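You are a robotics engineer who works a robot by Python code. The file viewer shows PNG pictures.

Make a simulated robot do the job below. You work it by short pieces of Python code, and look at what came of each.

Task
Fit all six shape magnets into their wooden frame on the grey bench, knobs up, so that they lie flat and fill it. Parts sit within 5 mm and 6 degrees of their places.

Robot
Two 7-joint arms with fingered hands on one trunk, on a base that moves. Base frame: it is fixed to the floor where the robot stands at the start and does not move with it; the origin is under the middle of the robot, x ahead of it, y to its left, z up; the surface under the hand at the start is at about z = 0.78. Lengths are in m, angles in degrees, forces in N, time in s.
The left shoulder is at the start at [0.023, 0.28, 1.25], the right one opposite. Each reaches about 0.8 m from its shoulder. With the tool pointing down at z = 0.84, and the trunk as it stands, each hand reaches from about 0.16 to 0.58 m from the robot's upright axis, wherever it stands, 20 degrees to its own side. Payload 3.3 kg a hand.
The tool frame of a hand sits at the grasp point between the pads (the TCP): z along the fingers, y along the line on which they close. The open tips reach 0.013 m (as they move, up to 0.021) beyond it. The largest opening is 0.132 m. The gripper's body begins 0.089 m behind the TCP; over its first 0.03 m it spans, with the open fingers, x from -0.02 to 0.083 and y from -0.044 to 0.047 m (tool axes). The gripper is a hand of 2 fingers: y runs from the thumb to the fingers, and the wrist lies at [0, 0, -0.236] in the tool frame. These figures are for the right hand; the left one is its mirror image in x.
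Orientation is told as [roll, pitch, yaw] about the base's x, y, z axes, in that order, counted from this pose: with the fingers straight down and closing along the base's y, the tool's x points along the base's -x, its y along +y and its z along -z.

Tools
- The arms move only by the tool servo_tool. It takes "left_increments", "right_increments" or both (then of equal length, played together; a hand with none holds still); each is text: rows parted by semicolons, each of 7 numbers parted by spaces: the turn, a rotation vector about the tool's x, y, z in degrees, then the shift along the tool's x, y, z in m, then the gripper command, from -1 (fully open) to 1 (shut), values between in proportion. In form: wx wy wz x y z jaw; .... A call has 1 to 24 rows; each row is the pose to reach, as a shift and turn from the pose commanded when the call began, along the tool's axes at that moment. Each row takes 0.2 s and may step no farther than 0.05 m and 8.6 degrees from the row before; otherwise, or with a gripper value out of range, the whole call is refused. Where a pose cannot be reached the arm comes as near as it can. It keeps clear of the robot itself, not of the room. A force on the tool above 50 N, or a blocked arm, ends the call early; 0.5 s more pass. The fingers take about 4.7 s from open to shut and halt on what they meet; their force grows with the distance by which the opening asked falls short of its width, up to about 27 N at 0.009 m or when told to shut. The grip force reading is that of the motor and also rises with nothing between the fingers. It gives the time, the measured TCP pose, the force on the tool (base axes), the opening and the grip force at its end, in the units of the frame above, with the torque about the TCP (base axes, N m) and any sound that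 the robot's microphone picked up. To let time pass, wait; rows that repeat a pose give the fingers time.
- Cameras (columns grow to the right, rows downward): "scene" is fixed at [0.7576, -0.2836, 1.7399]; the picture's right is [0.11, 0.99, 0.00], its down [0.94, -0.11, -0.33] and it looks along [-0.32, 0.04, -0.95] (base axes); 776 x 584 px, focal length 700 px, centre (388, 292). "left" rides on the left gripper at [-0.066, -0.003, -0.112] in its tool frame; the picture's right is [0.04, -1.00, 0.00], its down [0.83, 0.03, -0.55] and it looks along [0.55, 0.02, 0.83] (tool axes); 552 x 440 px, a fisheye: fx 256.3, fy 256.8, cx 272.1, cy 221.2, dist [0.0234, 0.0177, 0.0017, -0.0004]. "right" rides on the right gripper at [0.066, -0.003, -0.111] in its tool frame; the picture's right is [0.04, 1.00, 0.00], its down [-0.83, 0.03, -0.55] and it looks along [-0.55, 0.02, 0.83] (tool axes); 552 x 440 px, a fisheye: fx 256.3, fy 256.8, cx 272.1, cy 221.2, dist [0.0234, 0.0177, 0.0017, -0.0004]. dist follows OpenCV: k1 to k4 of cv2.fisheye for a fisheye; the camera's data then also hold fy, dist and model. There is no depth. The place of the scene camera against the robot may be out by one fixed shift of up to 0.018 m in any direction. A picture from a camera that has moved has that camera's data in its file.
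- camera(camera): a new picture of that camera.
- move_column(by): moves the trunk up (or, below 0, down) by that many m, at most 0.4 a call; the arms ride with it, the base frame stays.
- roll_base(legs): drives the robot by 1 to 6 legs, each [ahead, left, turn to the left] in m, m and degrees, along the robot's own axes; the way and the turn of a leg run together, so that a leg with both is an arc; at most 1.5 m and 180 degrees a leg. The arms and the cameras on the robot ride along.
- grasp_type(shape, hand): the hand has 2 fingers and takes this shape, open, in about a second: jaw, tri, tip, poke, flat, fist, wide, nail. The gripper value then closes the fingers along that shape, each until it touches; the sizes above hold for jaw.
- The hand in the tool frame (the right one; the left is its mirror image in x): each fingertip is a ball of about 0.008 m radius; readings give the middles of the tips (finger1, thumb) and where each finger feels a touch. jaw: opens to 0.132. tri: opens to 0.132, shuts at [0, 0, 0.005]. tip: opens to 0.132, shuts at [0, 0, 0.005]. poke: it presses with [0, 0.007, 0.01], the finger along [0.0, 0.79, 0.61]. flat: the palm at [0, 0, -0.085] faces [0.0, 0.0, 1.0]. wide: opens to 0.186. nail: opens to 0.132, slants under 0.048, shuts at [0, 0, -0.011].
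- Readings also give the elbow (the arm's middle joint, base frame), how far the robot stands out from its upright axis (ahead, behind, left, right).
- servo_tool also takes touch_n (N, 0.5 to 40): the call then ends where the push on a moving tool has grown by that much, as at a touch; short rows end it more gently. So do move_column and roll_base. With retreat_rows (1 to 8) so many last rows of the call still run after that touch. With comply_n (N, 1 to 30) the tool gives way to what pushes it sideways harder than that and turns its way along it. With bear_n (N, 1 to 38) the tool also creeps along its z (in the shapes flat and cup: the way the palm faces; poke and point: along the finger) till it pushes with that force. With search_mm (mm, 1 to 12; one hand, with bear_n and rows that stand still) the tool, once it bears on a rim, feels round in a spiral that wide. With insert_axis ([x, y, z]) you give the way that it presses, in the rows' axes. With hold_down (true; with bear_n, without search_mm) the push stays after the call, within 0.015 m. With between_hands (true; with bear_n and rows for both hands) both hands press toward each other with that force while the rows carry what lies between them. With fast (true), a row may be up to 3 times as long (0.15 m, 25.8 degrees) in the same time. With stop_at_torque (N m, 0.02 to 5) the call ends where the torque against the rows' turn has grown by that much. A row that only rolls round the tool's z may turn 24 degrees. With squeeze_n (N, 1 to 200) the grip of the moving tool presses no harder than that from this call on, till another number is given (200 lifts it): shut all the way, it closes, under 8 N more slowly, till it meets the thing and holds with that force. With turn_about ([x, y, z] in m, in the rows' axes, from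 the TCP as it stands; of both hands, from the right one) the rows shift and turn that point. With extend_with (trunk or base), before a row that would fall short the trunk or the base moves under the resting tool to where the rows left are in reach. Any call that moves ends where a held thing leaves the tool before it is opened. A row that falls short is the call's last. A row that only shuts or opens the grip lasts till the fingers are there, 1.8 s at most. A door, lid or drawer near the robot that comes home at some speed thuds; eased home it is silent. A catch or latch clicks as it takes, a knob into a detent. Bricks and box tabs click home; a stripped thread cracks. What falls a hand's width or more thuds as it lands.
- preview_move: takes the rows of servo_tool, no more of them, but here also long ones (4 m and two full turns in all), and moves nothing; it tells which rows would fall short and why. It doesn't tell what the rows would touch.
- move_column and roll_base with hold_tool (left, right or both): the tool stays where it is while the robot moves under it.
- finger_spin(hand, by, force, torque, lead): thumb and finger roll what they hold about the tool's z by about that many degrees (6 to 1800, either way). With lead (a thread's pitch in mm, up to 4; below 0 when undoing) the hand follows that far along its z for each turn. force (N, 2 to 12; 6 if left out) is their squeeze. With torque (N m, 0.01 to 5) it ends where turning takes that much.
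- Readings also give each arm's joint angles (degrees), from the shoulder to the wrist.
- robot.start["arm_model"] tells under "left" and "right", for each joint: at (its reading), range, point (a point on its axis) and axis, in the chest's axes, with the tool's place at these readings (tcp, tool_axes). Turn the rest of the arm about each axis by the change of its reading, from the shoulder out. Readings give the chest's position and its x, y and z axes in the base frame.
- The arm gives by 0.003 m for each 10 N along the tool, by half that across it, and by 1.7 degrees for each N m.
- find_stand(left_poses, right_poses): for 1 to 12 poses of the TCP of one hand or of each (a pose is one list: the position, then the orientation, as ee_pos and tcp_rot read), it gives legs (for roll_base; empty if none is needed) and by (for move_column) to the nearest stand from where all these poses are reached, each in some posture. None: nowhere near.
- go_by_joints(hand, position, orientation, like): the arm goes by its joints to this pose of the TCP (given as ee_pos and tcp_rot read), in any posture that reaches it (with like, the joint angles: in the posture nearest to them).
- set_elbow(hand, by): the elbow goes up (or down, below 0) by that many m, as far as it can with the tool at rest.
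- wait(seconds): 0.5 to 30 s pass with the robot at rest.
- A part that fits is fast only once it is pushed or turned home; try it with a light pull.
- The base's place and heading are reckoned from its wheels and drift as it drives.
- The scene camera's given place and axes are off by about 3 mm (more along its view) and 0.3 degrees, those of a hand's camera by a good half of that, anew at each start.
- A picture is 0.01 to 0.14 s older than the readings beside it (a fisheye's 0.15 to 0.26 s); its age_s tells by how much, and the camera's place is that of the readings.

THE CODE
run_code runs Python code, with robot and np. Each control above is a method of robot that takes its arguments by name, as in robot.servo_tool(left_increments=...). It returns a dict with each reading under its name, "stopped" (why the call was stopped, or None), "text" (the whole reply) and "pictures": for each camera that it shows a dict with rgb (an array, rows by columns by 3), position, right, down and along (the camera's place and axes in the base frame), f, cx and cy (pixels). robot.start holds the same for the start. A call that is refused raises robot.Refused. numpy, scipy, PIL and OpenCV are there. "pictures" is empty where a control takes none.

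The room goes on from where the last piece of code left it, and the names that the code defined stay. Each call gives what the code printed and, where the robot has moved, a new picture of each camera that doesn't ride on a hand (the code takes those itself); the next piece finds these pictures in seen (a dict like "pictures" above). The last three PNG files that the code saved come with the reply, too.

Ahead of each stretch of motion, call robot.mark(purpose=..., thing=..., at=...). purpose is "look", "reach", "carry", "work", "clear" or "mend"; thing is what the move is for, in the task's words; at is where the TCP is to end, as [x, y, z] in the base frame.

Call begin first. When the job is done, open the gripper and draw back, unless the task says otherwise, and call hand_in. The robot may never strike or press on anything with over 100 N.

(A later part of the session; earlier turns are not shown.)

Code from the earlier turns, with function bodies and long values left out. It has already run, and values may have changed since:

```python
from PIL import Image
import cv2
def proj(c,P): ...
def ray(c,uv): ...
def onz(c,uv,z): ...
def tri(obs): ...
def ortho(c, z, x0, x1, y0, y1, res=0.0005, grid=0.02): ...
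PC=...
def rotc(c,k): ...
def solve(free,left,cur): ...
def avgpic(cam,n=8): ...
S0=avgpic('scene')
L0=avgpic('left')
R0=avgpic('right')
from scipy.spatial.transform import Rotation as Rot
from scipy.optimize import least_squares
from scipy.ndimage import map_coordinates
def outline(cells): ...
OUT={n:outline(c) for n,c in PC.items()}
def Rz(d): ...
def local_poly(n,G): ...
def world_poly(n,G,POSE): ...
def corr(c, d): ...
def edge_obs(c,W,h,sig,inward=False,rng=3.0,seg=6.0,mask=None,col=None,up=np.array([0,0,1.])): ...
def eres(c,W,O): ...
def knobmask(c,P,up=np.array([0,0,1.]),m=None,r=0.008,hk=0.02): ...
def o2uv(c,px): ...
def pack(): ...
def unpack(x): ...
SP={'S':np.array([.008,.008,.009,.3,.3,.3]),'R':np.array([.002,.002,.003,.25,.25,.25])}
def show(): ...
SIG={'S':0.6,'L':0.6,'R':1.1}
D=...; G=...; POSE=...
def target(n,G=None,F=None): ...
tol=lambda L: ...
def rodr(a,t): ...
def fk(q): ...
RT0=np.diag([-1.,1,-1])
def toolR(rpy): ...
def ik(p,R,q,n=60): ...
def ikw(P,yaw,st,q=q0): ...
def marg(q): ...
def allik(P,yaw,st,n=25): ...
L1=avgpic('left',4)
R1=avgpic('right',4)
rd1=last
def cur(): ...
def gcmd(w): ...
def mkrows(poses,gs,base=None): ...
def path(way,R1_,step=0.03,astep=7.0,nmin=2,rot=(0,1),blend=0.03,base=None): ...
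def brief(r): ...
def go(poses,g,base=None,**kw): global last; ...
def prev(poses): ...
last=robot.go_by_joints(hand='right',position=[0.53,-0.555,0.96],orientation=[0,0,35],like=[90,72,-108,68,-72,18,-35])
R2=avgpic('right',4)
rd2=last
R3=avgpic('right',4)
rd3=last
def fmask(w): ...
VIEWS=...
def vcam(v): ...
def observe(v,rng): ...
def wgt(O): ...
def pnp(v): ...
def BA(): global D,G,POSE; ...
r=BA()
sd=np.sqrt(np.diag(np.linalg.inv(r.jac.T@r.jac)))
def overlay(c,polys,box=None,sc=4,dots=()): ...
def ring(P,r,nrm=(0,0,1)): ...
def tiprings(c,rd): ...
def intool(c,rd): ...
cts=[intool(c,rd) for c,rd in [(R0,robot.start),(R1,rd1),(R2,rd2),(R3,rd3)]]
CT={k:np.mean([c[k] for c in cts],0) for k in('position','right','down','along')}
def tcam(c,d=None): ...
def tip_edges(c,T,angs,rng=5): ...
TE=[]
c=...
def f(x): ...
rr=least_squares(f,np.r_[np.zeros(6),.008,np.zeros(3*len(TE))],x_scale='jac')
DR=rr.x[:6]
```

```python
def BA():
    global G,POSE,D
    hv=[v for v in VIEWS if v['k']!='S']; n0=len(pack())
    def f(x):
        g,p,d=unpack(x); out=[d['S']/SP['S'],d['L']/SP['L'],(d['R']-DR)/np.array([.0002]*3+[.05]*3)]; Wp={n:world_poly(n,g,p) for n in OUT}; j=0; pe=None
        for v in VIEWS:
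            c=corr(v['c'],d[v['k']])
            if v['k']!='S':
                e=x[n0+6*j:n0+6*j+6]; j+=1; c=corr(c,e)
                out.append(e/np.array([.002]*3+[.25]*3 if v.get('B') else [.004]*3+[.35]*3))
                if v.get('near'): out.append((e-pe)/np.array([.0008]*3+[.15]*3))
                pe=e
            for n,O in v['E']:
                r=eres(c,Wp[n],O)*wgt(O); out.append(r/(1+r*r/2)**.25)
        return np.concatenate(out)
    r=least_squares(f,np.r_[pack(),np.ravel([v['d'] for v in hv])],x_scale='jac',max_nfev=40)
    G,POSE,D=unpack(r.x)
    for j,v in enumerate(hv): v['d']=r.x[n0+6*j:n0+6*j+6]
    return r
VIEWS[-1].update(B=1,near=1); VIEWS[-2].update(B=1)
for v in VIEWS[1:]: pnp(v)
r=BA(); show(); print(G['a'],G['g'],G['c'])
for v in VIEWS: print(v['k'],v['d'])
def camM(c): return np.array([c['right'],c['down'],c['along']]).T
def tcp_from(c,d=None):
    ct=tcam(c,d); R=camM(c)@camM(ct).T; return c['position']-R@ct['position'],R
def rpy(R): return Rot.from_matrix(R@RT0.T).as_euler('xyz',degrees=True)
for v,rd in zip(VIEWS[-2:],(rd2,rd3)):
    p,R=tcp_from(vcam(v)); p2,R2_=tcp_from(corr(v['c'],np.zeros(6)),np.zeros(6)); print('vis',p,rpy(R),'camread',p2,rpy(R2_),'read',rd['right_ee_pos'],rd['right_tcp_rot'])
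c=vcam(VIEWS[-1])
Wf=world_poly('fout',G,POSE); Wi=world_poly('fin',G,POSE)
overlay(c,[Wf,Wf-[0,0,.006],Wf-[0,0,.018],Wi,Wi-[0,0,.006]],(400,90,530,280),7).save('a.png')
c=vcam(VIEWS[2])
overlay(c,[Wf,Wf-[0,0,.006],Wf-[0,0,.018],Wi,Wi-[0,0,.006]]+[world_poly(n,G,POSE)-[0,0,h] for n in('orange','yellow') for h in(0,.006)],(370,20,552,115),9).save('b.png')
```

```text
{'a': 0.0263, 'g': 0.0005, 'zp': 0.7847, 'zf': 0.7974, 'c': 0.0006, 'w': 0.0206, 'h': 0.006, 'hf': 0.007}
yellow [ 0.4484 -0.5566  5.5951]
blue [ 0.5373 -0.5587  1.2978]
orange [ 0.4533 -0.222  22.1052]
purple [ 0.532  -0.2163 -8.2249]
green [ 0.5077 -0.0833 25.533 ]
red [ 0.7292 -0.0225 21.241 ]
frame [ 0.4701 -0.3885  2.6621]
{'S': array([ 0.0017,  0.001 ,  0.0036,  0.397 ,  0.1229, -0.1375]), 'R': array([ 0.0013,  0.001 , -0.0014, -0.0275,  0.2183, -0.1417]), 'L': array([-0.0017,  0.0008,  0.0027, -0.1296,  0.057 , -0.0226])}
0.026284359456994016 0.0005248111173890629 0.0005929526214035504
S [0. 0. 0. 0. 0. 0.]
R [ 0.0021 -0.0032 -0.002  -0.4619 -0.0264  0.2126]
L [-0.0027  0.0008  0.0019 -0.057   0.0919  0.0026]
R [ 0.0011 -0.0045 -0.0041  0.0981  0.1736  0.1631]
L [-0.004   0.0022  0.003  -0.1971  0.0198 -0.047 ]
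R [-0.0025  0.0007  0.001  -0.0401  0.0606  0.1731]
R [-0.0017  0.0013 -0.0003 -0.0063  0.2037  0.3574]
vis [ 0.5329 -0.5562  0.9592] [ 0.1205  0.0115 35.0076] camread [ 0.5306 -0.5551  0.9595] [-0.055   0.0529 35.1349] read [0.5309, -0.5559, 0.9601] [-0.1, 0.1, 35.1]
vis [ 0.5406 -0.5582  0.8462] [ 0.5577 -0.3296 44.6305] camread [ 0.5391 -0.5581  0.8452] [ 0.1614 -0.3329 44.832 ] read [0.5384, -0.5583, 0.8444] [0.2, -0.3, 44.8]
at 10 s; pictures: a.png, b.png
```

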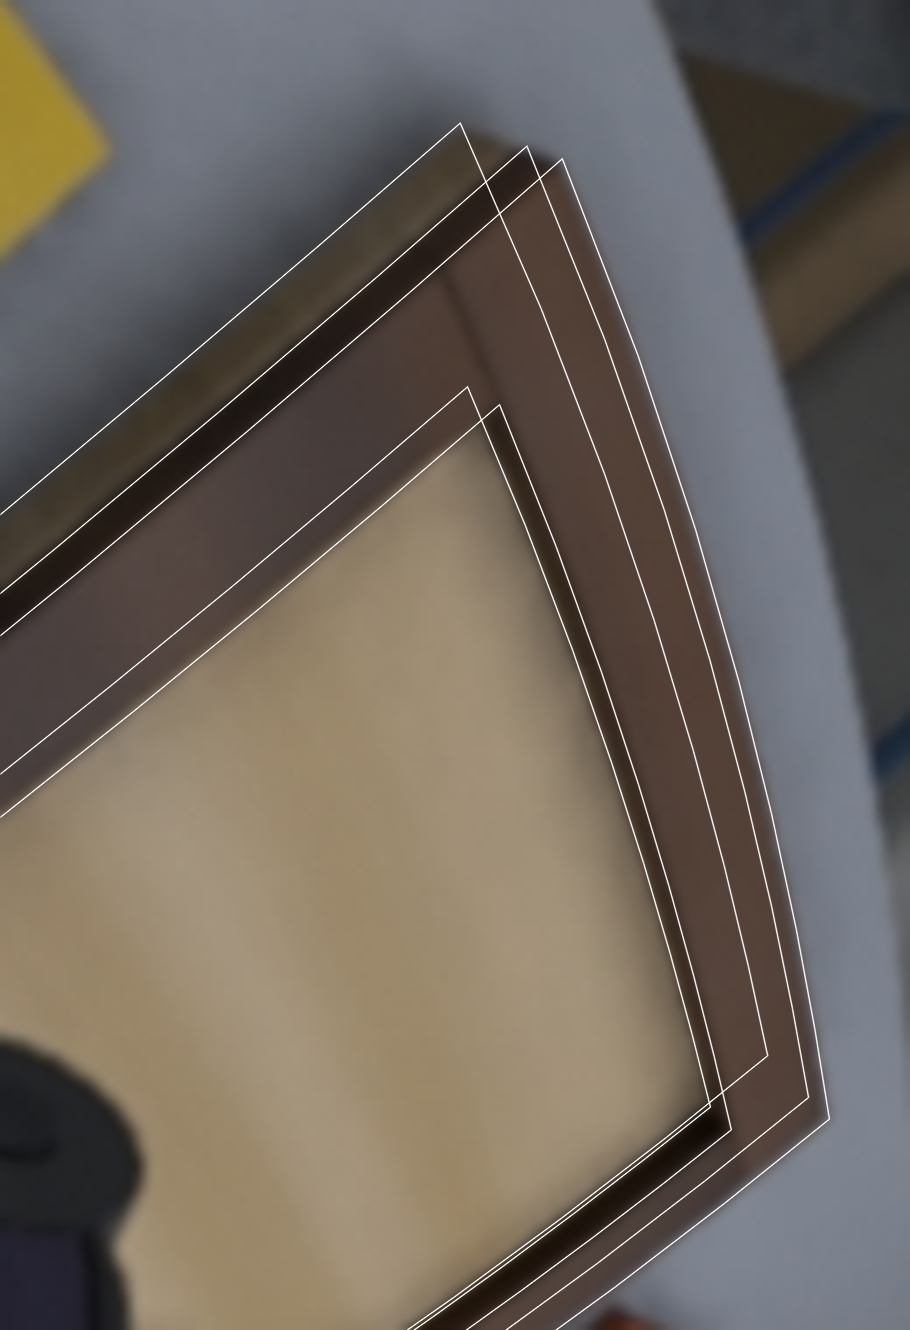

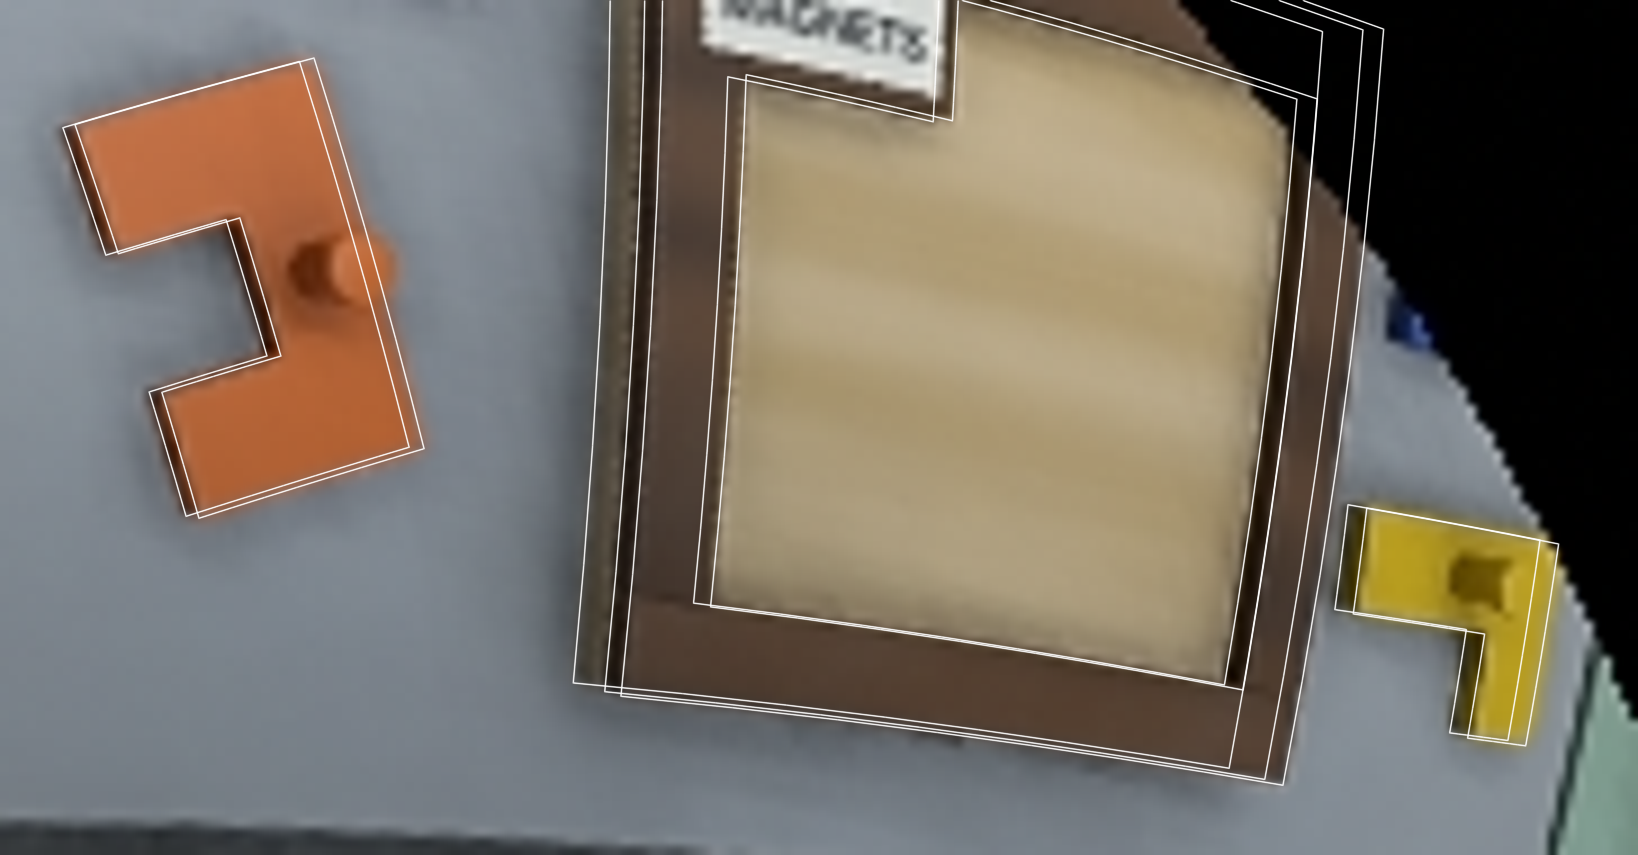

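```python
G['h']=0.0055; G['hf']=0.006
vis=tcp_from(vcam(VIEWS[-1]))
go(path([[*POSE['blue'][:2],G['zp']+0.0155]],toolR([0,0,45]),step=0.015,nmin=5,base=vis),gcmd(0.028),base=vis)
def look(objs,n=4,mask=None,d0=None):
    v=dict(c=avgpic('right',n),k='R',st=1,objs=objs,w=last['right_gripper_width'],d=(VIEWS[-1]['d'] if d0 is None else d0).copy(),B=1,rd=last)
    if mask is not None: v['mask']=mask
    for rng in (6,3,1.5): observe(v,rng); pnp(v)
    p,R=tcp_from(vcam(v)); p2,R2_=tcp_from(corr(v['c'],np.zeros(6)),np.zeros(6))
    print('vis',p,rpy(R),'camread',p2,rpy(R2_),' '.join('%s:%d %.2f/%.2f'%(n[:3],len(O),*(lambda e:(e.mean(),e.std()))(eres(vcam(v),world_poly(n,G,POSE),O))) for n,O in v['E']))
    v['tcp']=(p,R); return v
v4=look(['blue','yellow','fin','fout'])
p,R=v4['tcp']; print('knob base in tool',R.T@(np.r_[POSE['blue'][:2],G['zp']]-p))
overlay(vcam(v4),[world_poly(n,G,POSE) for n in v4['objs']],(120,0,552,330),3).save('a.png')
```

```text
t 11.4 stop None p [0.5349, -0.5581, 0.8019] rot [-0.3, 0.0, 45.2] F [-0.4, 0.6, 8.4] M [0.12, 0.13, -0.03] w 0.0294 gf 0.0 
  q [84.1, 53.2, -123.5, 55.8, -54.1, 16.7, -36.1] tips [[-0.0003, 0.0207, 0.0038], [-0.0008, -0.0229, 0.004]] elbow [0.3595, -0.4976, 1.2132]
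   right_touch [[0.0026, 0.02, 0.0141], None]
   right joints allow a turn about the tool's z of [240.0, -150.0]
vis [ 0.537  -0.5586  0.8004] [-0.186  -0.0179 45.1861] camread [ 0.5341 -0.5573  0.8015] [-0.3082  0.1725 45.1603] blu:24 -0.06/0.22 yel:39 0.08/0.11 fin:35 -0.19/0.30 fou:49 0.12/0.30
knob base in tool [-0.0001 -0.0002  0.0157]
at 11 s; pictures: scene, a.png
```

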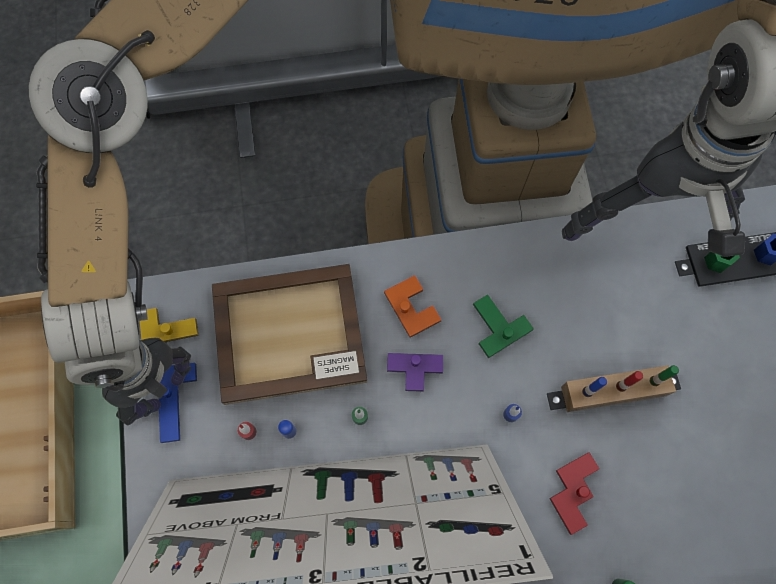

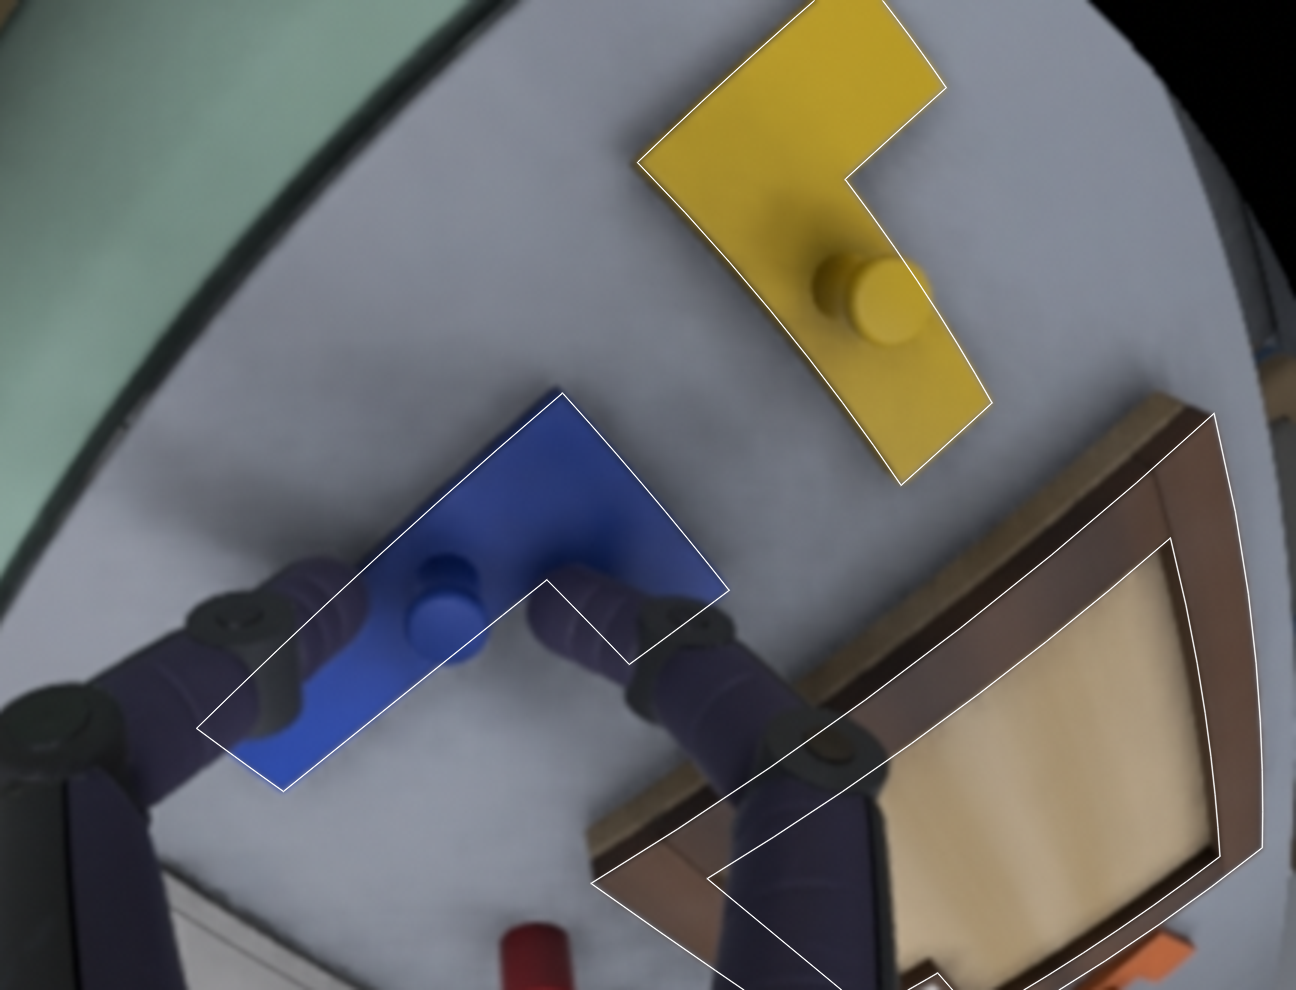

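```python
v4['near']=1; VIEWS.append(v4)
KI={'R':np.zeros(5),'L':np.zeros(5),'S':np.zeros(5)}
def intr(c,k):
    o=dict(c); o['f']=c['f']+k[0]; o['cx']=c['cx']+k[2]; o['cy']=c['cy']+k[3]
    if 'fy' in c: o['fy']=c['fy']+k[0]+k[1]; o['dist']=np.array(c['dist'])+[k[4],0,0,0]
    return o
def vcam(v,d=None): return corr(corr(intr(v['c'],KI[v['k']]),D[v['k']]),v['d'] if d is None else d)
def pnp(v):
    f=lambda d: np.r_[np.concatenate([eres(vcam(v,d),world_poly(n,G,POSE),O)*wgt(O) for n,O in v['E']]),d/np.array([.005]*3+[.7]*3)]
    v['d']=least_squares(f,v['d'],x_scale=[.001]*3+[.2]*3,loss='soft_l1').x
rob=lambda r:r/(1+r*r/2)**.25
def BA(asig=1):
    global G,POSE,D,DR
    hv=[v for v in VIEWS if v['k']!='S']; n0=len(pack()); n1=n0+6*len(hv)
    def f(x):
        g,p,d=unpack(x); out=[d['S']/SP['S'],d['L']/SP['L'],d['R']/np.array([.002,.002,.003,.17,.17,.17]),[(g['a']-.026)/asig]]; Wp={n:world_poly(n,g,p) for n in OUT}; j=0; pe=None
        ki={k:x[n1+5*i:n1+5*i+5] for i,k in enumerate('SRL')}
        for k in ki: out.append(ki[k]/np.array([1.5,.5,1.5,1.5,.003]))
        y=x[n1+15:]; out.append([(y[0]-.008)/.0003])
        for i,(c,T,E) in enumerate(TE):
            ct=tcam(intr(c,ki['R']),d['R']); e=y[1+3*i:4+3*i]
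            out+=[rob((np.linalg.norm(np.cross(T+e-ct['position'],ray(ct,E)),axis=1)-y[0])/.00015),e/.0004]
        for v in VIEWS:
            c=corr(intr(v['c'],ki[v['k']]),d[v['k']])
            if v['k']!='S':
                e=x[n0+6*j:n0+6*j+6]; j+=1; c=corr(c,e)
                out.append(e/np.array([.003]*3+[.3]*3 if v.get('B') else [.004]*3+[.35]*3))
                if v.get('near'): out.append((e-pe)/np.array([.0008]*3+[.15]*3))
                pe=e
            for n,O in v['E']: out.append(rob(eres(c,Wp[n],O)*wgt(O)))
        return np.concatenate(out)
    r=least_squares(f,np.r_[pack(),np.ravel([v['d'] for v in hv]),KI['S'],KI['R'],KI['L'],.008,np.zeros(3*len(TE))],x_scale='jac',max_nfev=30)
    G,POSE,D=unpack(r.x); DR=D['R']
    for j,v in enumerate(hv): v['d']=r.x[n0+6*j:n0+6*j+6]
    for i,k in enumerate('SRL'): KI[k]=r.x[n1+5*i:n1+5*i+5]
    return r
def vstat(v): return ' '.join('%s:%d %.2f/%.2f'%(n[:3],len(O),*(lambda e:(e.mean(),e.std()))(eres(vcam(v),world_poly(n,G,POSE),O))) for n,O in v['E'])
v4['objs']=['yellow','fin','fout']
for v in VIEWS: observe(v,1.5)
for asig in (1,0.00002):
    r=BA(asig); show(); print(r.cost,G['a'],G['g'],G['c'],KI)
    for v in VIEWS: print(v['k'],v['d'],vstat(v))
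    for v in VIEWS[-3:]:
        p,R=tcp_from(vcam(v)); p2,R2_=tcp_from(corr(v['c'],np.zeros(6)),np.zeros(6)); print('vis',p,rpy(R),'camread',p2,rpy(R2_))
    print('knob base in tool',R.T@(np.r_[POSE['blue'][:2],G['zp']]-p))
```

```text
{'a': 0.0263, 'g': 0.0005, 'zp': 0.7857, 'zf': 0.7982, 'c': 0.0004, 'w': 0.0205, 'h': 0.0055, 'hf': 0.006}
yellow [ 0.4488 -0.5566  5.6145]
blue [ 0.5375 -0.5588  1.3197]
orange [ 0.4537 -0.2228 22.0747]
purple [ 0.5322 -0.2171 -8.2525]
green [ 0.508  -0.0845 25.5021]
red [ 0.7289 -0.0239 21.2612]
frame [ 0.4705 -0.3889  2.6397]
{'S': array([ 0.001 ,  0.0002,  0.005 ,  0.3048,  0.1059, -0.1275]), 'R': array([ 0.0007,  0.0007, -0.0015,  0.01  ,  0.1768, -0.0909]), 'L': array([-0.0011,  0.0003,  0.0024, -0.0882,  0.0468, -0.0376])}
117.19091362610293 0.026250528024249615 0.0005337793703202187 0.00037713742480308533 {'R': array([ 0.0041,  0.022 , -1.0358, -0.7702,  0.0007]), 'L': array([ 0.3563,  0.1266,  0.0569, -0.7599, -0.0011]), 'S': array([ 0.1335,  0.    , -0.1508,  0.4366, -0.    ])}
S [0. 0. 0. 0. 0. 0.] yel:12 0.00/0.06 blu:16 -0.00/0.07 ora:14 0.07/0.06 pur:7 -0.03/0.07 gre:14 -0.04/0.08 red:10 -0.06/0.10 fin:43 0.00/0.10 fou:56 0.02/0.14
R [ 0.0018 -0.0024 -0.0015 -0.3411 -0.1685  0.1605] yel:8 0.06/0.10 blu:9 0.07/0.06 ora:10 0.02/0.06 pur:4 0.06/0.13 gre:5 -0.07/0.05 fin:32 0.03/0.26 fou:38 0.06/0.28
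L [-0.0015 -0.0001  0.0014  0.0027  0.0752 -0.0144] ora:10 0.01/0.13 gre:5 -0.27/0.21 pur:1 -0.09/0.00 fin:22 -0.09/0.12 fou:26 -0.08/0.17
R [ 0.0011 -0.0043 -0.004   0.1643  0.0082  0.0691] yel:9 0.15/0.21 blu:12 -0.06/0.13 ora:9 0.05/0.07 pur:7 -0.05/0.08 gre:10 -0.11/0.06 red:3 -0.00/0.12 fin:35 -0.25/0.16 fou:52 -0.16/0.20
L [-0.0027  0.0014  0.0028 -0.1756  0.0164 -0.0592] yel:2 0.08/0.05 blu:9 -0.15/0.15 ora:9 -0.03/0.07 pur:7 -0.21/0.19 gre:15 -0.16/0.09 fin:23 -0.10/0.09 fou:34 0.02/0.06
R [-0.0022  0.0014  0.0008  0.0766 -0.0961  0.0767] yel:18 0.11/0.05 blu:20 -0.19/0.20 ora:4 -0.04/0.06 gre:5 -0.03/0.05 fin:36 0.09/0.10 fou:48 0.06/0.14
R [-0.0015  0.002  -0.0007  0.0904  0.0712  0.2742] yel:32 0.05/0.07 blu:29 -0.10/0.08 ora:5 -0.10/0.15 fin:33 0.03/0.21 fou:49 0.05/0.12
R [-0.0032  0.0008  0.001   0.0189 -0.0232 -0.0152] yel:39 0.03/0.09 fin:35 -0.15/0.27 fou:48 0.17/0.29
vis [ 0.5332 -0.5561  0.9596] [-0.0962  0.1278 35.0179] camread [ 0.5306 -0.5551  0.9595] [-0.055   0.0529 35.1349]
vis [ 0.5408 -0.5581  0.8468] [ 0.3692 -0.2324 44.6435] camread [ 0.5391 -0.5581  0.8452] [ 0.1614 -0.3329 44.832 ]
vis [ 0.5373 -0.5587  0.8011] [-0.3367  0.1902 45.1601] camread [ 0.5341 -0.5573  0.8015] [-0.3082  0.1725 45.1603]
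knob base in tool [-0.0001 -0.0001  0.0154]
{'a': 0.026, 'g': 0.0005, 'zp': 0.7879, 'zf': 0.8003, 'c': 0.0005, 'w': 0.0205, 'h': 0.0055, 'hf': 0.006}
yellow [ 0.4492 -0.556   5.623 ]
blue [ 0.5371 -0.5581  1.3125]
orange [ 0.4541 -0.2248 22.0766]
purple [ 0.5319 -0.2192 -8.2633]
green [ 0.5079 -0.0877 25.505 ]
red [ 0.7271 -0.0276 21.2667]
frame [ 0.4706 -0.3896  2.6345]
{'S': array([-0.0004,  0.0003,  0.0104,  0.3152,  0.0914, -0.122 ]), 'R': array([ 0.0007,  0.0007, -0.0017, -0.0087,  0.1759, -0.0871]), 'L': array([-0.0001,  0.0002,  0.0027, -0.0827,  0.0728, -0.0216])}
119.17237946793315 0.02600633752073586 0.0005101265205265408 0.00047474101896635695 {'R': array([ 0.3675,  0.0902, -1.0802, -0.6678,  0.0002]), 'L': array([ 0.7872,  0.0522, -0.2079, -0.4842, -0.0008]), 'S': array([ 0.3352, -0.    , -0.1025,  0.4286, -0.    ])}
S [0. 0. 0. 0. 0. 0.] yel:12 -0.01/0.05 blu:16 -0.01/0.06 ora:14 0.06/0.04 pur:7 -0.04/0.07 gre:14 -0.04/0.08 red:10 -0.07/0.10 fin:43 0.00/0.10 fou:56 0.02/0.15
R [ 0.0015 -0.002  -0.0002 -0.3682 -0.1737  0.1613] yel:8 0.05/0.10 blu:9 0.07/0.06 ora:10 0.01/0.05 pur:4 0.05/0.12 gre:5 -0.08/0.06 fin:32 0.03/0.25 fou:38 0.05/0.28
L [ 0.0005 -0.0008  0.0015  0.0294  0.0969  0.0016] ora:10 0.00/0.14 gre:5 -0.26/0.22 pur:1 -0.10/0.00 fin:22 -0.09/0.11 fou:26 -0.08/0.17
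R [ 0.0008 -0.0048 -0.0033  0.1449  0.0083  0.0723] yel:9 0.15/0.21 blu:12 -0.07/0.13 ora:9 0.04/0.06 pur:7 -0.06/0.08 gre:10 -0.12/0.06 red:3 -0.00/0.14 fin:35 -0.25/0.17 fou:52 -0.16/0.20
L [-0.0008  0.0014  0.0034 -0.1914  0.0459 -0.044 ] yel:2 0.07/0.04 blu:9 -0.15/0.15 ora:9 -0.04/0.07 pur:7 -0.22/0.19 gre:15 -0.16/0.09 fin:23 -0.10/0.08 fou:34 0.03/0.06
R [-0.0016  0.0018  0.0009  0.0641 -0.0881  0.0775] yel:18 0.10/0.05 blu:20 -0.20/0.21 ora:4 -0.04/0.07 gre:5 -0.02/0.06 fin:36 0.09/0.10 fou:48 0.06/0.15
R [-0.0008  0.003  -0.001   0.0569  0.0902  0.2829] yel:32 0.04/0.07 blu:29 -0.10/0.08 ora:5 -0.11/0.14 fin:33 0.03/0.21 fou:49 0.05/0.12
R [-0.0026  0.002   0.0005 -0.0202 -0.004  -0.0014] yel:39 0.04/0.11 fin:35 -0.14/0.27 fou:48 0.16/0.29
vis [ 0.5332 -0.5553  0.9597] [-0.0884  0.1157 35.0217] camread [ 0.5306 -0.5551  0.9595] [-0.055   0.0529 35.1349]
vis [ 0.5408 -0.5571  0.8476] [ 0.3913 -0.265  44.6467] camread [ 0.5391 -0.5581  0.8452] [ 0.1614 -0.3329 44.832 ]
vis [ 0.5373 -0.5576  0.8022] [-0.3115  0.1522 45.1593] camread [ 0.5341 -0.5573  0.8015] [-0.3082  0.1725 45.1603]
knob base in tool [ 0.0004 -0.0001  0.0143]
at 11 s; pictures: none, as the robot has not moved
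```

```python
def rel(dp,dyaw=0,n=1):
    p,R=cur(); return [(p+np.array(dp)*(i+1)/n,Rz(dyaw*(i+1)/n)@R) for i in range(n)]
go(rel([0,0,0.0028])*3,[gcmd(0.028),1,1],squeeze_n=14)
v5=look(['yellow','fin','fout'])
def piece_poly(n,P,R):
    L=local_poly(n,G); return np.c_[L,np.zeros(len(L))]@R.T+P
def held(v,n,P0,R0_,tilt=3.0,rngs=(6,3,1.5),h=None):
    c=vcam(v); x=np.zeros(6)
    pose=lambda x:(P0+x[:3],Rot.from_rotvec(np.radians(x[3:])).as_matrix()@R0_)
    for rng in rngs:
        P,R=pose(x); m=knobmask(c,P,m=fmask(v['w']),hk=.017)
        O=edge_obs(c,piece_poly(n,P,R),G['h'] if h is None else h,SIG['R'],rng=rng,mask=m,seg=6,col=COL.get(n))
        f=lambda x:np.r_[rob(eres(c,piece_poly(n,*pose(x)),O)*wgt(O)),x/np.array([.003,.003,.003,tilt,tilt,8])]
        r=least_squares(f,x,x_scale=[.001]*3+[.5]*3); x=r.x
    P,R=pose(x); e=eres(c,piece_poly(n,P,R),O); p,Rt=v['tcp']
    print(n,'at',P,Rot.from_matrix(R).as_euler('xyz',degrees=True),'n',len(O),'%.2f/%.2f'%(e.mean(),e.std()),'sd',np.sqrt(np.diag(np.linalg.inv(r.jac.T@r.jac))),'\n  in tool',Rt.T@(P-p),Rot.from_matrix(RT0@Rt.T@R).as_euler('xyz',degrees=True))
    v['held']=(P,R); v['inh']=(Rt.T@(P-p),Rt.T@R); v['HO']=O; return P,R
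COL={}
for n in PC:
    v=VIEWS[3]; q=proj(vcam(v),np.array([[x*.026,y*.026,0] for x,y in PC[n] if (x,y)!=(0,0)])@Rz(POSE[n][2]).T+[*POSE[n][:2],G['zp']]).round().astype(int)
    COL[n]=np.median(v['c']['f32'][q[:,1],q[:,0]],0)
print(COL)
P,R=held(v5,'blue',np.r_[POSE['blue'][:2],G['zp']],Rz(POSE['blue'][2]))
def peredge(v):
    for n,O in v['E']:
        e=eres(vcam(v),world_poly(n,G,POSE),O)
        print(n,' '.join('[%d n%d w%.1f e%.2f]'%(i,(O[:,0]==i).sum(),O[O[:,0]==i,7].mean(),np.median(e[O[:,0]==i])) for i in np.unique(O[:,0])))
peredge(v5); peredge(VIEWS[-2])
overlay(vcam(v5),[piece_poly('blue',P,R)],(170,100,400,290),6,dots=v5['HO'][:,2:4]).save('a.png')
```

```text
t 13.4 stop None p [0.535, -0.5585, 0.8018] rot [-0.5, 0.2, 45.2] F [0.4, -1.0, 0.2] M [-0.01, -0.01, -0.01] w 0.0109 gf 14.3 
  q [84.3, 53.7, -123.3, 56.9, -54.1, 15.8, -35.8] tips [[-0.0001, 0.0091, 0.0038], [-0.0002, -0.0145, 0.0039]] elbow [0.3561, -0.5023, 1.2102]
   left_mean force [0.03, 0.02, 0.28]
   right_mean force [0.05, -0.38, 0.44]
   right_touch [[0.0003, 0.0043, 0.0038], [0.0005, -0.0098, 0.0051]]
   right joints allow a turn about the tool's z of [240.0, -150.0]
vis [ 0.5375 -0.5582  0.802 ] [-0.4762  0.1458 45.2233] camread [ 0.5361 -0.5589  0.8017] [-0.5256  0.3256 45.3085] yel:40 0.05/0.11 fin:34 -0.13/0.27 fou:48 0.15/0.28
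{'yellow': array([169.75, 144.75,  59.  ], dtype=float32), 'blue': array([ 71.   ,  91.5  , 169.625], dtype=float32), 'orange': array([170.125,  94.25 ,  59.625], dtype=float32), 'purple': array([ 93. ,  64.5, 133. ], dtype=float32), 'green': array([ 45.625, 102.875,  68.875], dtype=float32), 'red': array([139.5  ,  40.625,  47.25 ], dtype=float32)}
blue at [ 0.5384 -0.5598  0.7882] [0.0067 0.0575 1.5286] n 32 -0.01/0.12 sd [0.0002 0.0004 0.0013 1.7502 0.97   0.2949] 
  in tool [ 0.0005 -0.0017  0.0138] [  0.4517   0.2811 -43.6939]
yellow [0 n8 w1.4 e-0.09] [1 n16 w1.9 e0.11] [2 n4 w-5.5 e-0.08] [3 n5 w-3.5 e0.02] [4 n4 w-3.3 e0.21] [5 n3 w-5.3 e0.07]
fin [0 n11 w-7.0 e0.11] [4 n11 w5.1 e-0.49] [5 n12 w3.8 e-0.05]
fout [0 n20 w6.8 e0.47] [1 n2 w-4.4 e0.14] [2 n9 w-4.9 e-0.16] [3 n17 w-4.4 e0.05]
yellow [0 n7 w0.8 e0.04] [1 n12 w1.3 e0.04] [2 n3 w-3.5 e-0.06] [3 n4 w-2.2 e0.08] [4 n3 w-1.9 e0.04] [5 n3 w-3.3 e0.09]
blue [0 n11 w1.5 e-0.10] [2 n5 w-2.3 e-0.05] [3 n3 w-1.2 e-0.06] [4 n3 w-3.2 e-0.11] [5 n7 w0.2 e-0.03]
orange [0 n2 w3.3 e-0.02] [1 n1 w-2.3 e0.02] [6 n1 w-3.2 e-0.36] [7 n1 w1.4 e-0.16]
fin [0 n12 w-4.9 e0.10] [4 n9 w4.3 e-0.29] [5 n12 w2.7 e0.19]
fout [0 n18 w4.7 e0.11] [1 n3 w-2.7 e0.04] [2 n11 w-4.2 e-0.08] [3 n17 w-3.2 e0.01]
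at 13 s; pictures: scene, a.png
```

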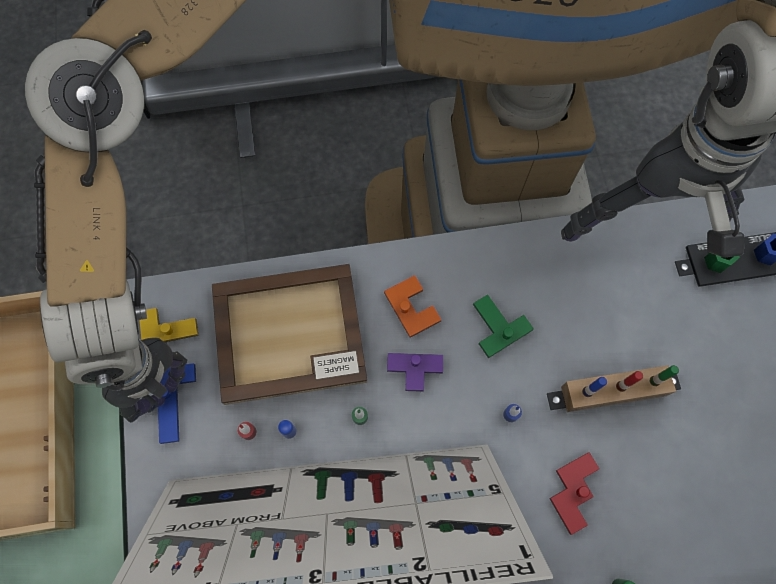

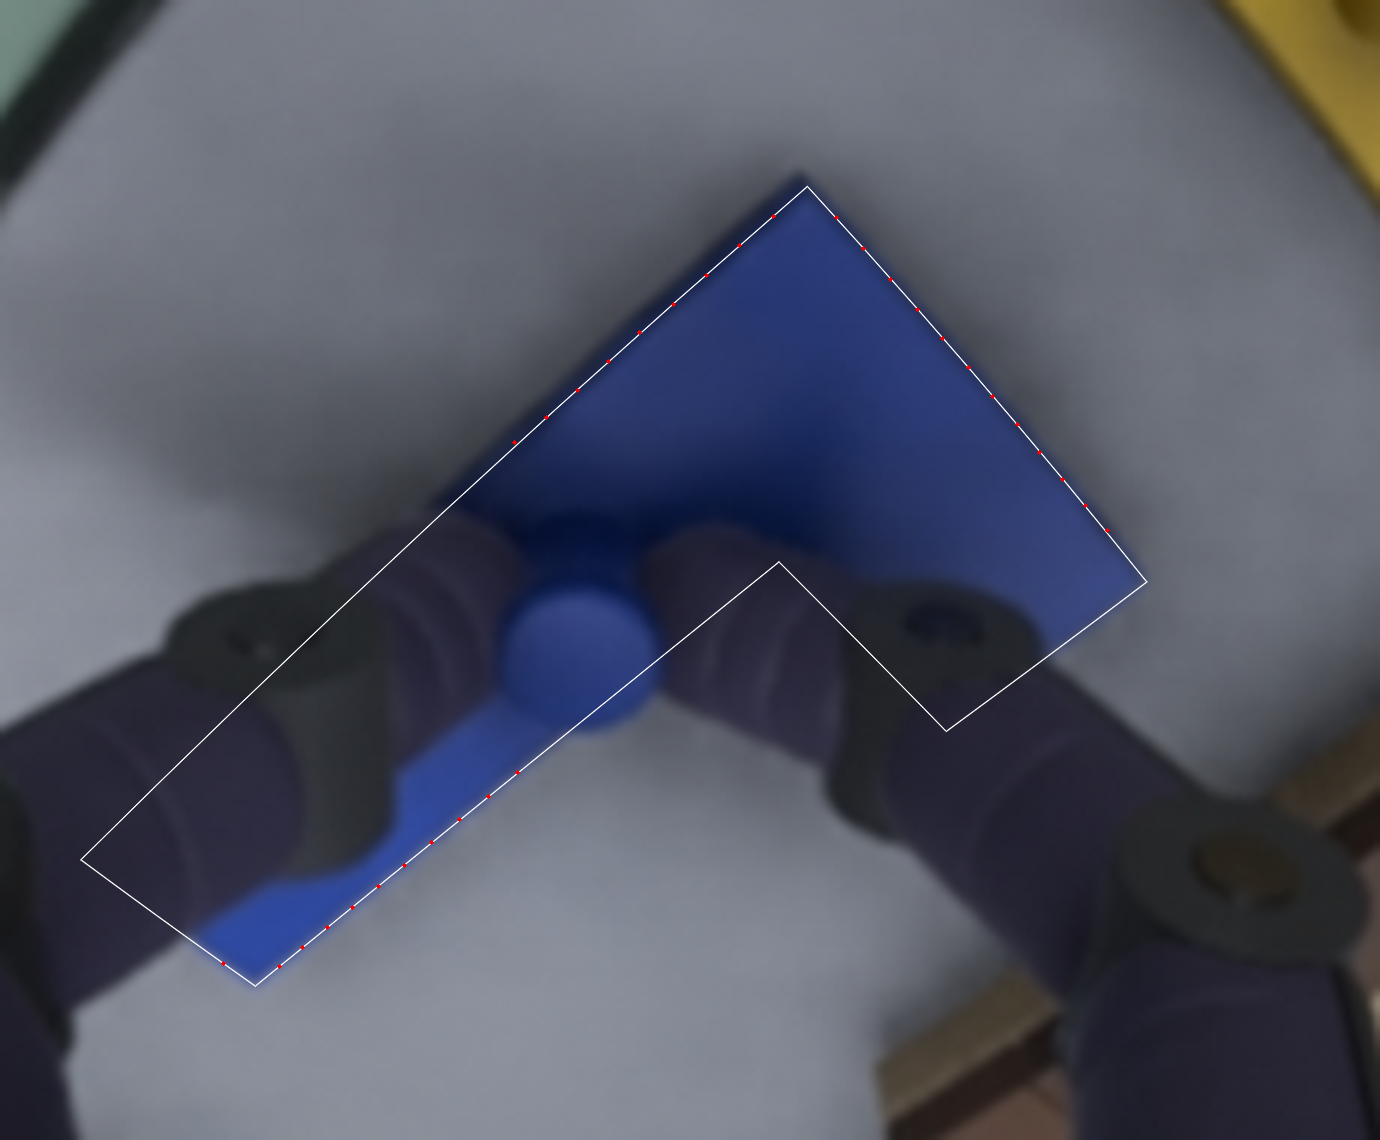

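```python
def zprof(v,n,i,us):
    c=vcam(v); W=world_poly(n,G,POSE); A,B=W[i],W[(i+1)%len(W)]; zs=np.arange(0.008,-0.024,-0.0001)
    P=(A+np.linspace(*us,30)[:,None]*(B-A))[None]+zs[:,None,None]*np.array([0,0,1.]); q=proj(c,P).astype(np.float32)
    pr=cv2.remap(c['f32'],q[...,0],q[...,1],cv2.INTER_CUBIC).mean(1)@[.299,.587,.114]
    from scipy.ndimage import gaussian_filter1d as gf
    g=gf(pr,3,order=1); a=np.abs(g); pk=[k for k in range(1,len(g)-1) if a[k]>a[k-1] and a[k]>=a[k+1] and a[k]>0.15*a.max()]
    print(n,i,[(round(zs[k]*1e3,1),round(float(g[k]),2)) for k in pk])
for v in (v5,VIEWS[-2]):
    zprof(v,'fout',0,(.1,.5)); zprof(v,'fin',4,(.4,.9)); zprof(v,'fin',5,(.5,.9))
for v in (VIEWS[2],VIEWS[4]):
    zprof(v,'fout',2,(.1,.9)); zprof(v,'fin',0,(.1,.7)); zprof(v,'orange',6,(.25,.75)); zprof(v,'orange',2,(.25,.75)); zprof(v,'yellow',2,(.25,.75))
zprof(v5,'orange',0,(.2,.8))
```

```text
fout 0 [(np.float64(0.3), -1.94), (np.float64(-6.7), 2.4), (np.float64(-9.0), -0.61), (np.float64(-21.2), 0.46)]
fin 4 [(np.float64(0.2), -1.88), (np.float64(-6.5), 3.97)]
fin 5 [(np.float64(1.0), -0.74), (np.float64(-6.3), 1.76)]
fout 0 [(np.float64(0.5), -1.36), (np.float64(-6.4), 1.51), (np.float64(-9.6), -0.35), (np.float64(-23.2), 0.24)]
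fin 4 [(np.float64(0.0), -1.58), (np.float64(-6.2), 3.17)]
fin 5 [(np.float64(1.4), -0.58), (np.float64(-5.9), 1.33), (np.float64(-13.7), 0.22), (np.float64(-15.7), 0.22)]
fout 2 [(np.float64(4.6), 0.24), (np.float64(0.0), -1.21), (np.float64(-6.4), 1.48), (np.float64(-11.1), -0.44), (np.float64(-16.9), 0.42)]
fin 0 [(np.float64(0.2), -1.39), (np.float64(-6.3), 3.27)]
orange 6 [(np.float64(0.0), -1.52), (np.float64(-7.4), 1.31)]
orange 2 [(np.float64(-0.2), -1.77), (np.float64(-7.7), 1.66)]
yellow 2 [(np.float64(1.3), -3.13), (np.float64(-6.5), 1.87), (np.float64(-11.7), -1.18)]
fout 2 [(np.float64(0.5), -0.97), (np.float64(-6.2), 1.14), (np.float64(-11.4), -0.29), (np.float64(-16.6), 0.44)]
fin 0 [(np.float64(-0.1), -1.08), (np.float64(-6.4), 2.8)]
orange 6 [(np.float64(3.9), -0.42), (np.float64(2.6), -0.43), (np.float64(1.4), -0.45), (np.float64(0.4), -0.46), (np.float64(-0.4), -0.45), (np.float64(-8.0), 0.68), (np.float64(-8.5), 0.68)]
orange 2 [(np.float64(1.3), -0.74), (np.float64(0.4), -0.76), (np.float64(-7.3), 0.83), (np.float64(-7.8), 0.83)]
yellow 2 [(np.float64(1.1), -2.78), (np.float64(-6.9), 1.27), (np.float64(-12.0), -0.62)]
orange 0 [(np.float64(4.5), 0.47), (np.float64(0.6), -1.89), (np.float64(-6.1), 1.24), (np.float64(-9.6), -0.35), (np.float64(-17.2), -0.75), (np.float64(-23.3), 1.35)]
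at 13 s; pictures: none, as the robot has not moved
```

```python
G['h']=0.006
def tcp_for(n,inh,dz,off=(0,0),level=True):
    t=target(n); Pt=np.array([t[0],t[1],G['zf']+dz])+Rz(POSE['frame'][2])@[off[0],off[1],0]
    R=Rz(t[2])@inh[1].T
    if not level: R=toolR([0,0,rpy(R)[2]])
    return Pt-R@inh[0],R
p1,R1_=tcp_for('blue',v5['inh'],0.013); print(p1,rpy(R1_))
robot.mark(purpose='carry',thing='blue shape magnet',at=[float(x) for x in tcp_for('blue',v5['inh'],0)[0]])
b=v5['tcp']
go(path([[*b[0][:2],0.85],[*p1[:2],0.85],p1],R1_,base=b,rot=(0.1,0.92),step=0.03,astep=8,blend=0.025),1,base=b)
def pmask(c,n,P,R,m=None,dil=5):
    if m is None: m=np.zeros((440,552),np.uint8)
    k=np.zeros_like(m)
    for dz in (0,.003,.006):
        W=piece_poly(n,P-[0,0,dz],R); q=proj(c,np.vstack([np.linspace(W[i],W[(i+1)%len(W)],6) for i in range(len(W))])); cv2.fillPoly(k,[q.round().astype(np.int32)],1)
    return m|cv2.dilate(k,cv2.getStructuringElement(cv2.MORPH_ELLIPSE,(2*dil+1,2*dil+1)))
def hmask(n,inh,dil=5):
    c=tcam(intr(R3,KI['R'])); m=np.zeros((440,552),np.uint8)
    for dz in (0,.003,.006):
        W=piece_poly(n,inh[0]+[0,0,dz],inh[1]); q=proj(c,np.vstack([np.linspace(W[i],W[(i+1)%len(W)],6) for i in range(len(W))])); cv2.fillPoly(m,[q.round().astype(np.int32)],1)
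    return cv2.dilate(m,cv2.getStructuringElement(cv2.MORPH_ELLIPSE,(2*dil+1,2*dil+1)))
def err(n,P,R):
    t=target(n); e=Rz(-POSE['frame'][2])@(P-[t[0],t[1],G['zf']]); a=Rot.from_matrix(R@Rz(-t[2])).as_euler('xyz',degrees=True)
    print('ERR',n,'mm',(e*1e3).round(2),'deg',a.round(2)); return e,a
def lookheld(n,vp,objs,tilt=3):
    inh=vp['inh']; v=look(objs,mask=hmask(n,inh),d0=vp['d']); p,R=v['tcp']
    P,Rp=held(v,n,p+R@inh[0],R@inh[1],tilt=tilt,rngs=(4,2,1.5)); err(n,P,Rp); peredge(v)
    overlay(vcam(v),[piece_poly(n,P,Rp)]+[world_poly(k,G,POSE) for k in objs],(60,0,500,350),3,dots=np.vstack([v['HO'][:,2:4]]+[O[:,2:4] for _,O in v['E']])).save('a.png')
    return v
v6=lookheld('blue',v5,['fin','fout','orange','purple','yellow'])
```

```text
[ 0.4197 -0.378   0.8271] [ -0.5208   0.1088 -43.671 ]
t 14.7 stop stopped in row 5 (right hand): the held thing left the tool; the commanded pose is now the measured one p [0.519, -0.5348, 0.8499] rot [-0.7, 0.2, 28.7] F [1.1, 0.0, 0.2] M [-0.01, -0.03, -0.02] w 0.0003 gf 0.2 
  q [91.8, 62.0, -116.7, 74.6, -65.1, 6.2, -14.9] tips [[-0.0002, 0.0064, 0.0049], [0.0001, -0.0095, 0.0048]] elbow [0.3252, -0.5254, 1.2378]
   right joints allow a turn about the tool's z of [200.0, -160.0]
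   stopped in row 5 (right hand) the held thing left the tool; the commanded pose is now the measured one
vis [ 0.528  -0.5377  0.8446] [ 2.4119  1.4508 30.7495] camread [ 0.5198 -0.5336  0.8499] [-0.6903  0.1392 28.7477] fin:17 -0.31/0.45 fou:28 -0.06/0.39 ora:2 -0.44/0.53 yel:20 0.36/0.45
code20:17: RuntimeWarning: Mean of empty slice.
  print(n,'at',P,Rot.from_matrix(R).as_euler('xyz',degrees=True),'n',len(O),'%.2f/%.2f'%(e.mean(),e.std()),'sd',np.sqrt(np.diag(np.linalg.inv(r.jac.T@r.jac))),'\n  in tool',Rt.T@(P-p),Rot.from_matrix(RT0@Rt.T@R).as_euler('xyz',degrees=True))
numpy/_core/_methods.py:144: RuntimeWarning: invalid value encountered in scalar divide
  ret = ret.dtype.type(ret / rcount)
numpy/_core/_methods.py:222: RuntimeWarning: Degrees of freedom <= 0 for slice
  ret = _var(a, axis=axis, dtype=dtype, out=out, ddof=ddof,
numpy/_core/_methods.py:180: RuntimeWarning: invalid value encountered in divide
  arrmean = um.true_divide(arrmean, div, out=arrmean,
numpy/_core/_methods.py:214: RuntimeWarning: invalid value encountered in scalar divide
  ret = ret.dtype.type(ret / rcount)
blue at [ 0.5279 -0.5391  0.8307] [  1.1935   2.9961 -12.9538] n 0 nan/nan sd [0.003 0.003 0.003 3.    3.    8.   ] 
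  in tool [ 0.0005 -0.0017  0.0138] [  0.4517   0.2811 -43.6939]
ERR blue mm [ 102.36 -164.9    30.41] deg [ 3.05 -1.05 74.35]
fin [4 n2 w4.6 e0.76] [5 n15 w2.5 e-0.49]
fout [2 n8 w-4.5 e0.01] [3 n20 w-3.1 e-0.11]
orange [0 n1 w4.1 e-0.96] [6 n1 w-3.9 e0.09]
yellow [0 n1 w-0.9 e0.13] [1 n13 w0.7 e0.28] [3 n6 w-1.9 e0.42]
at 15 s; pictures: scene, a.png
```

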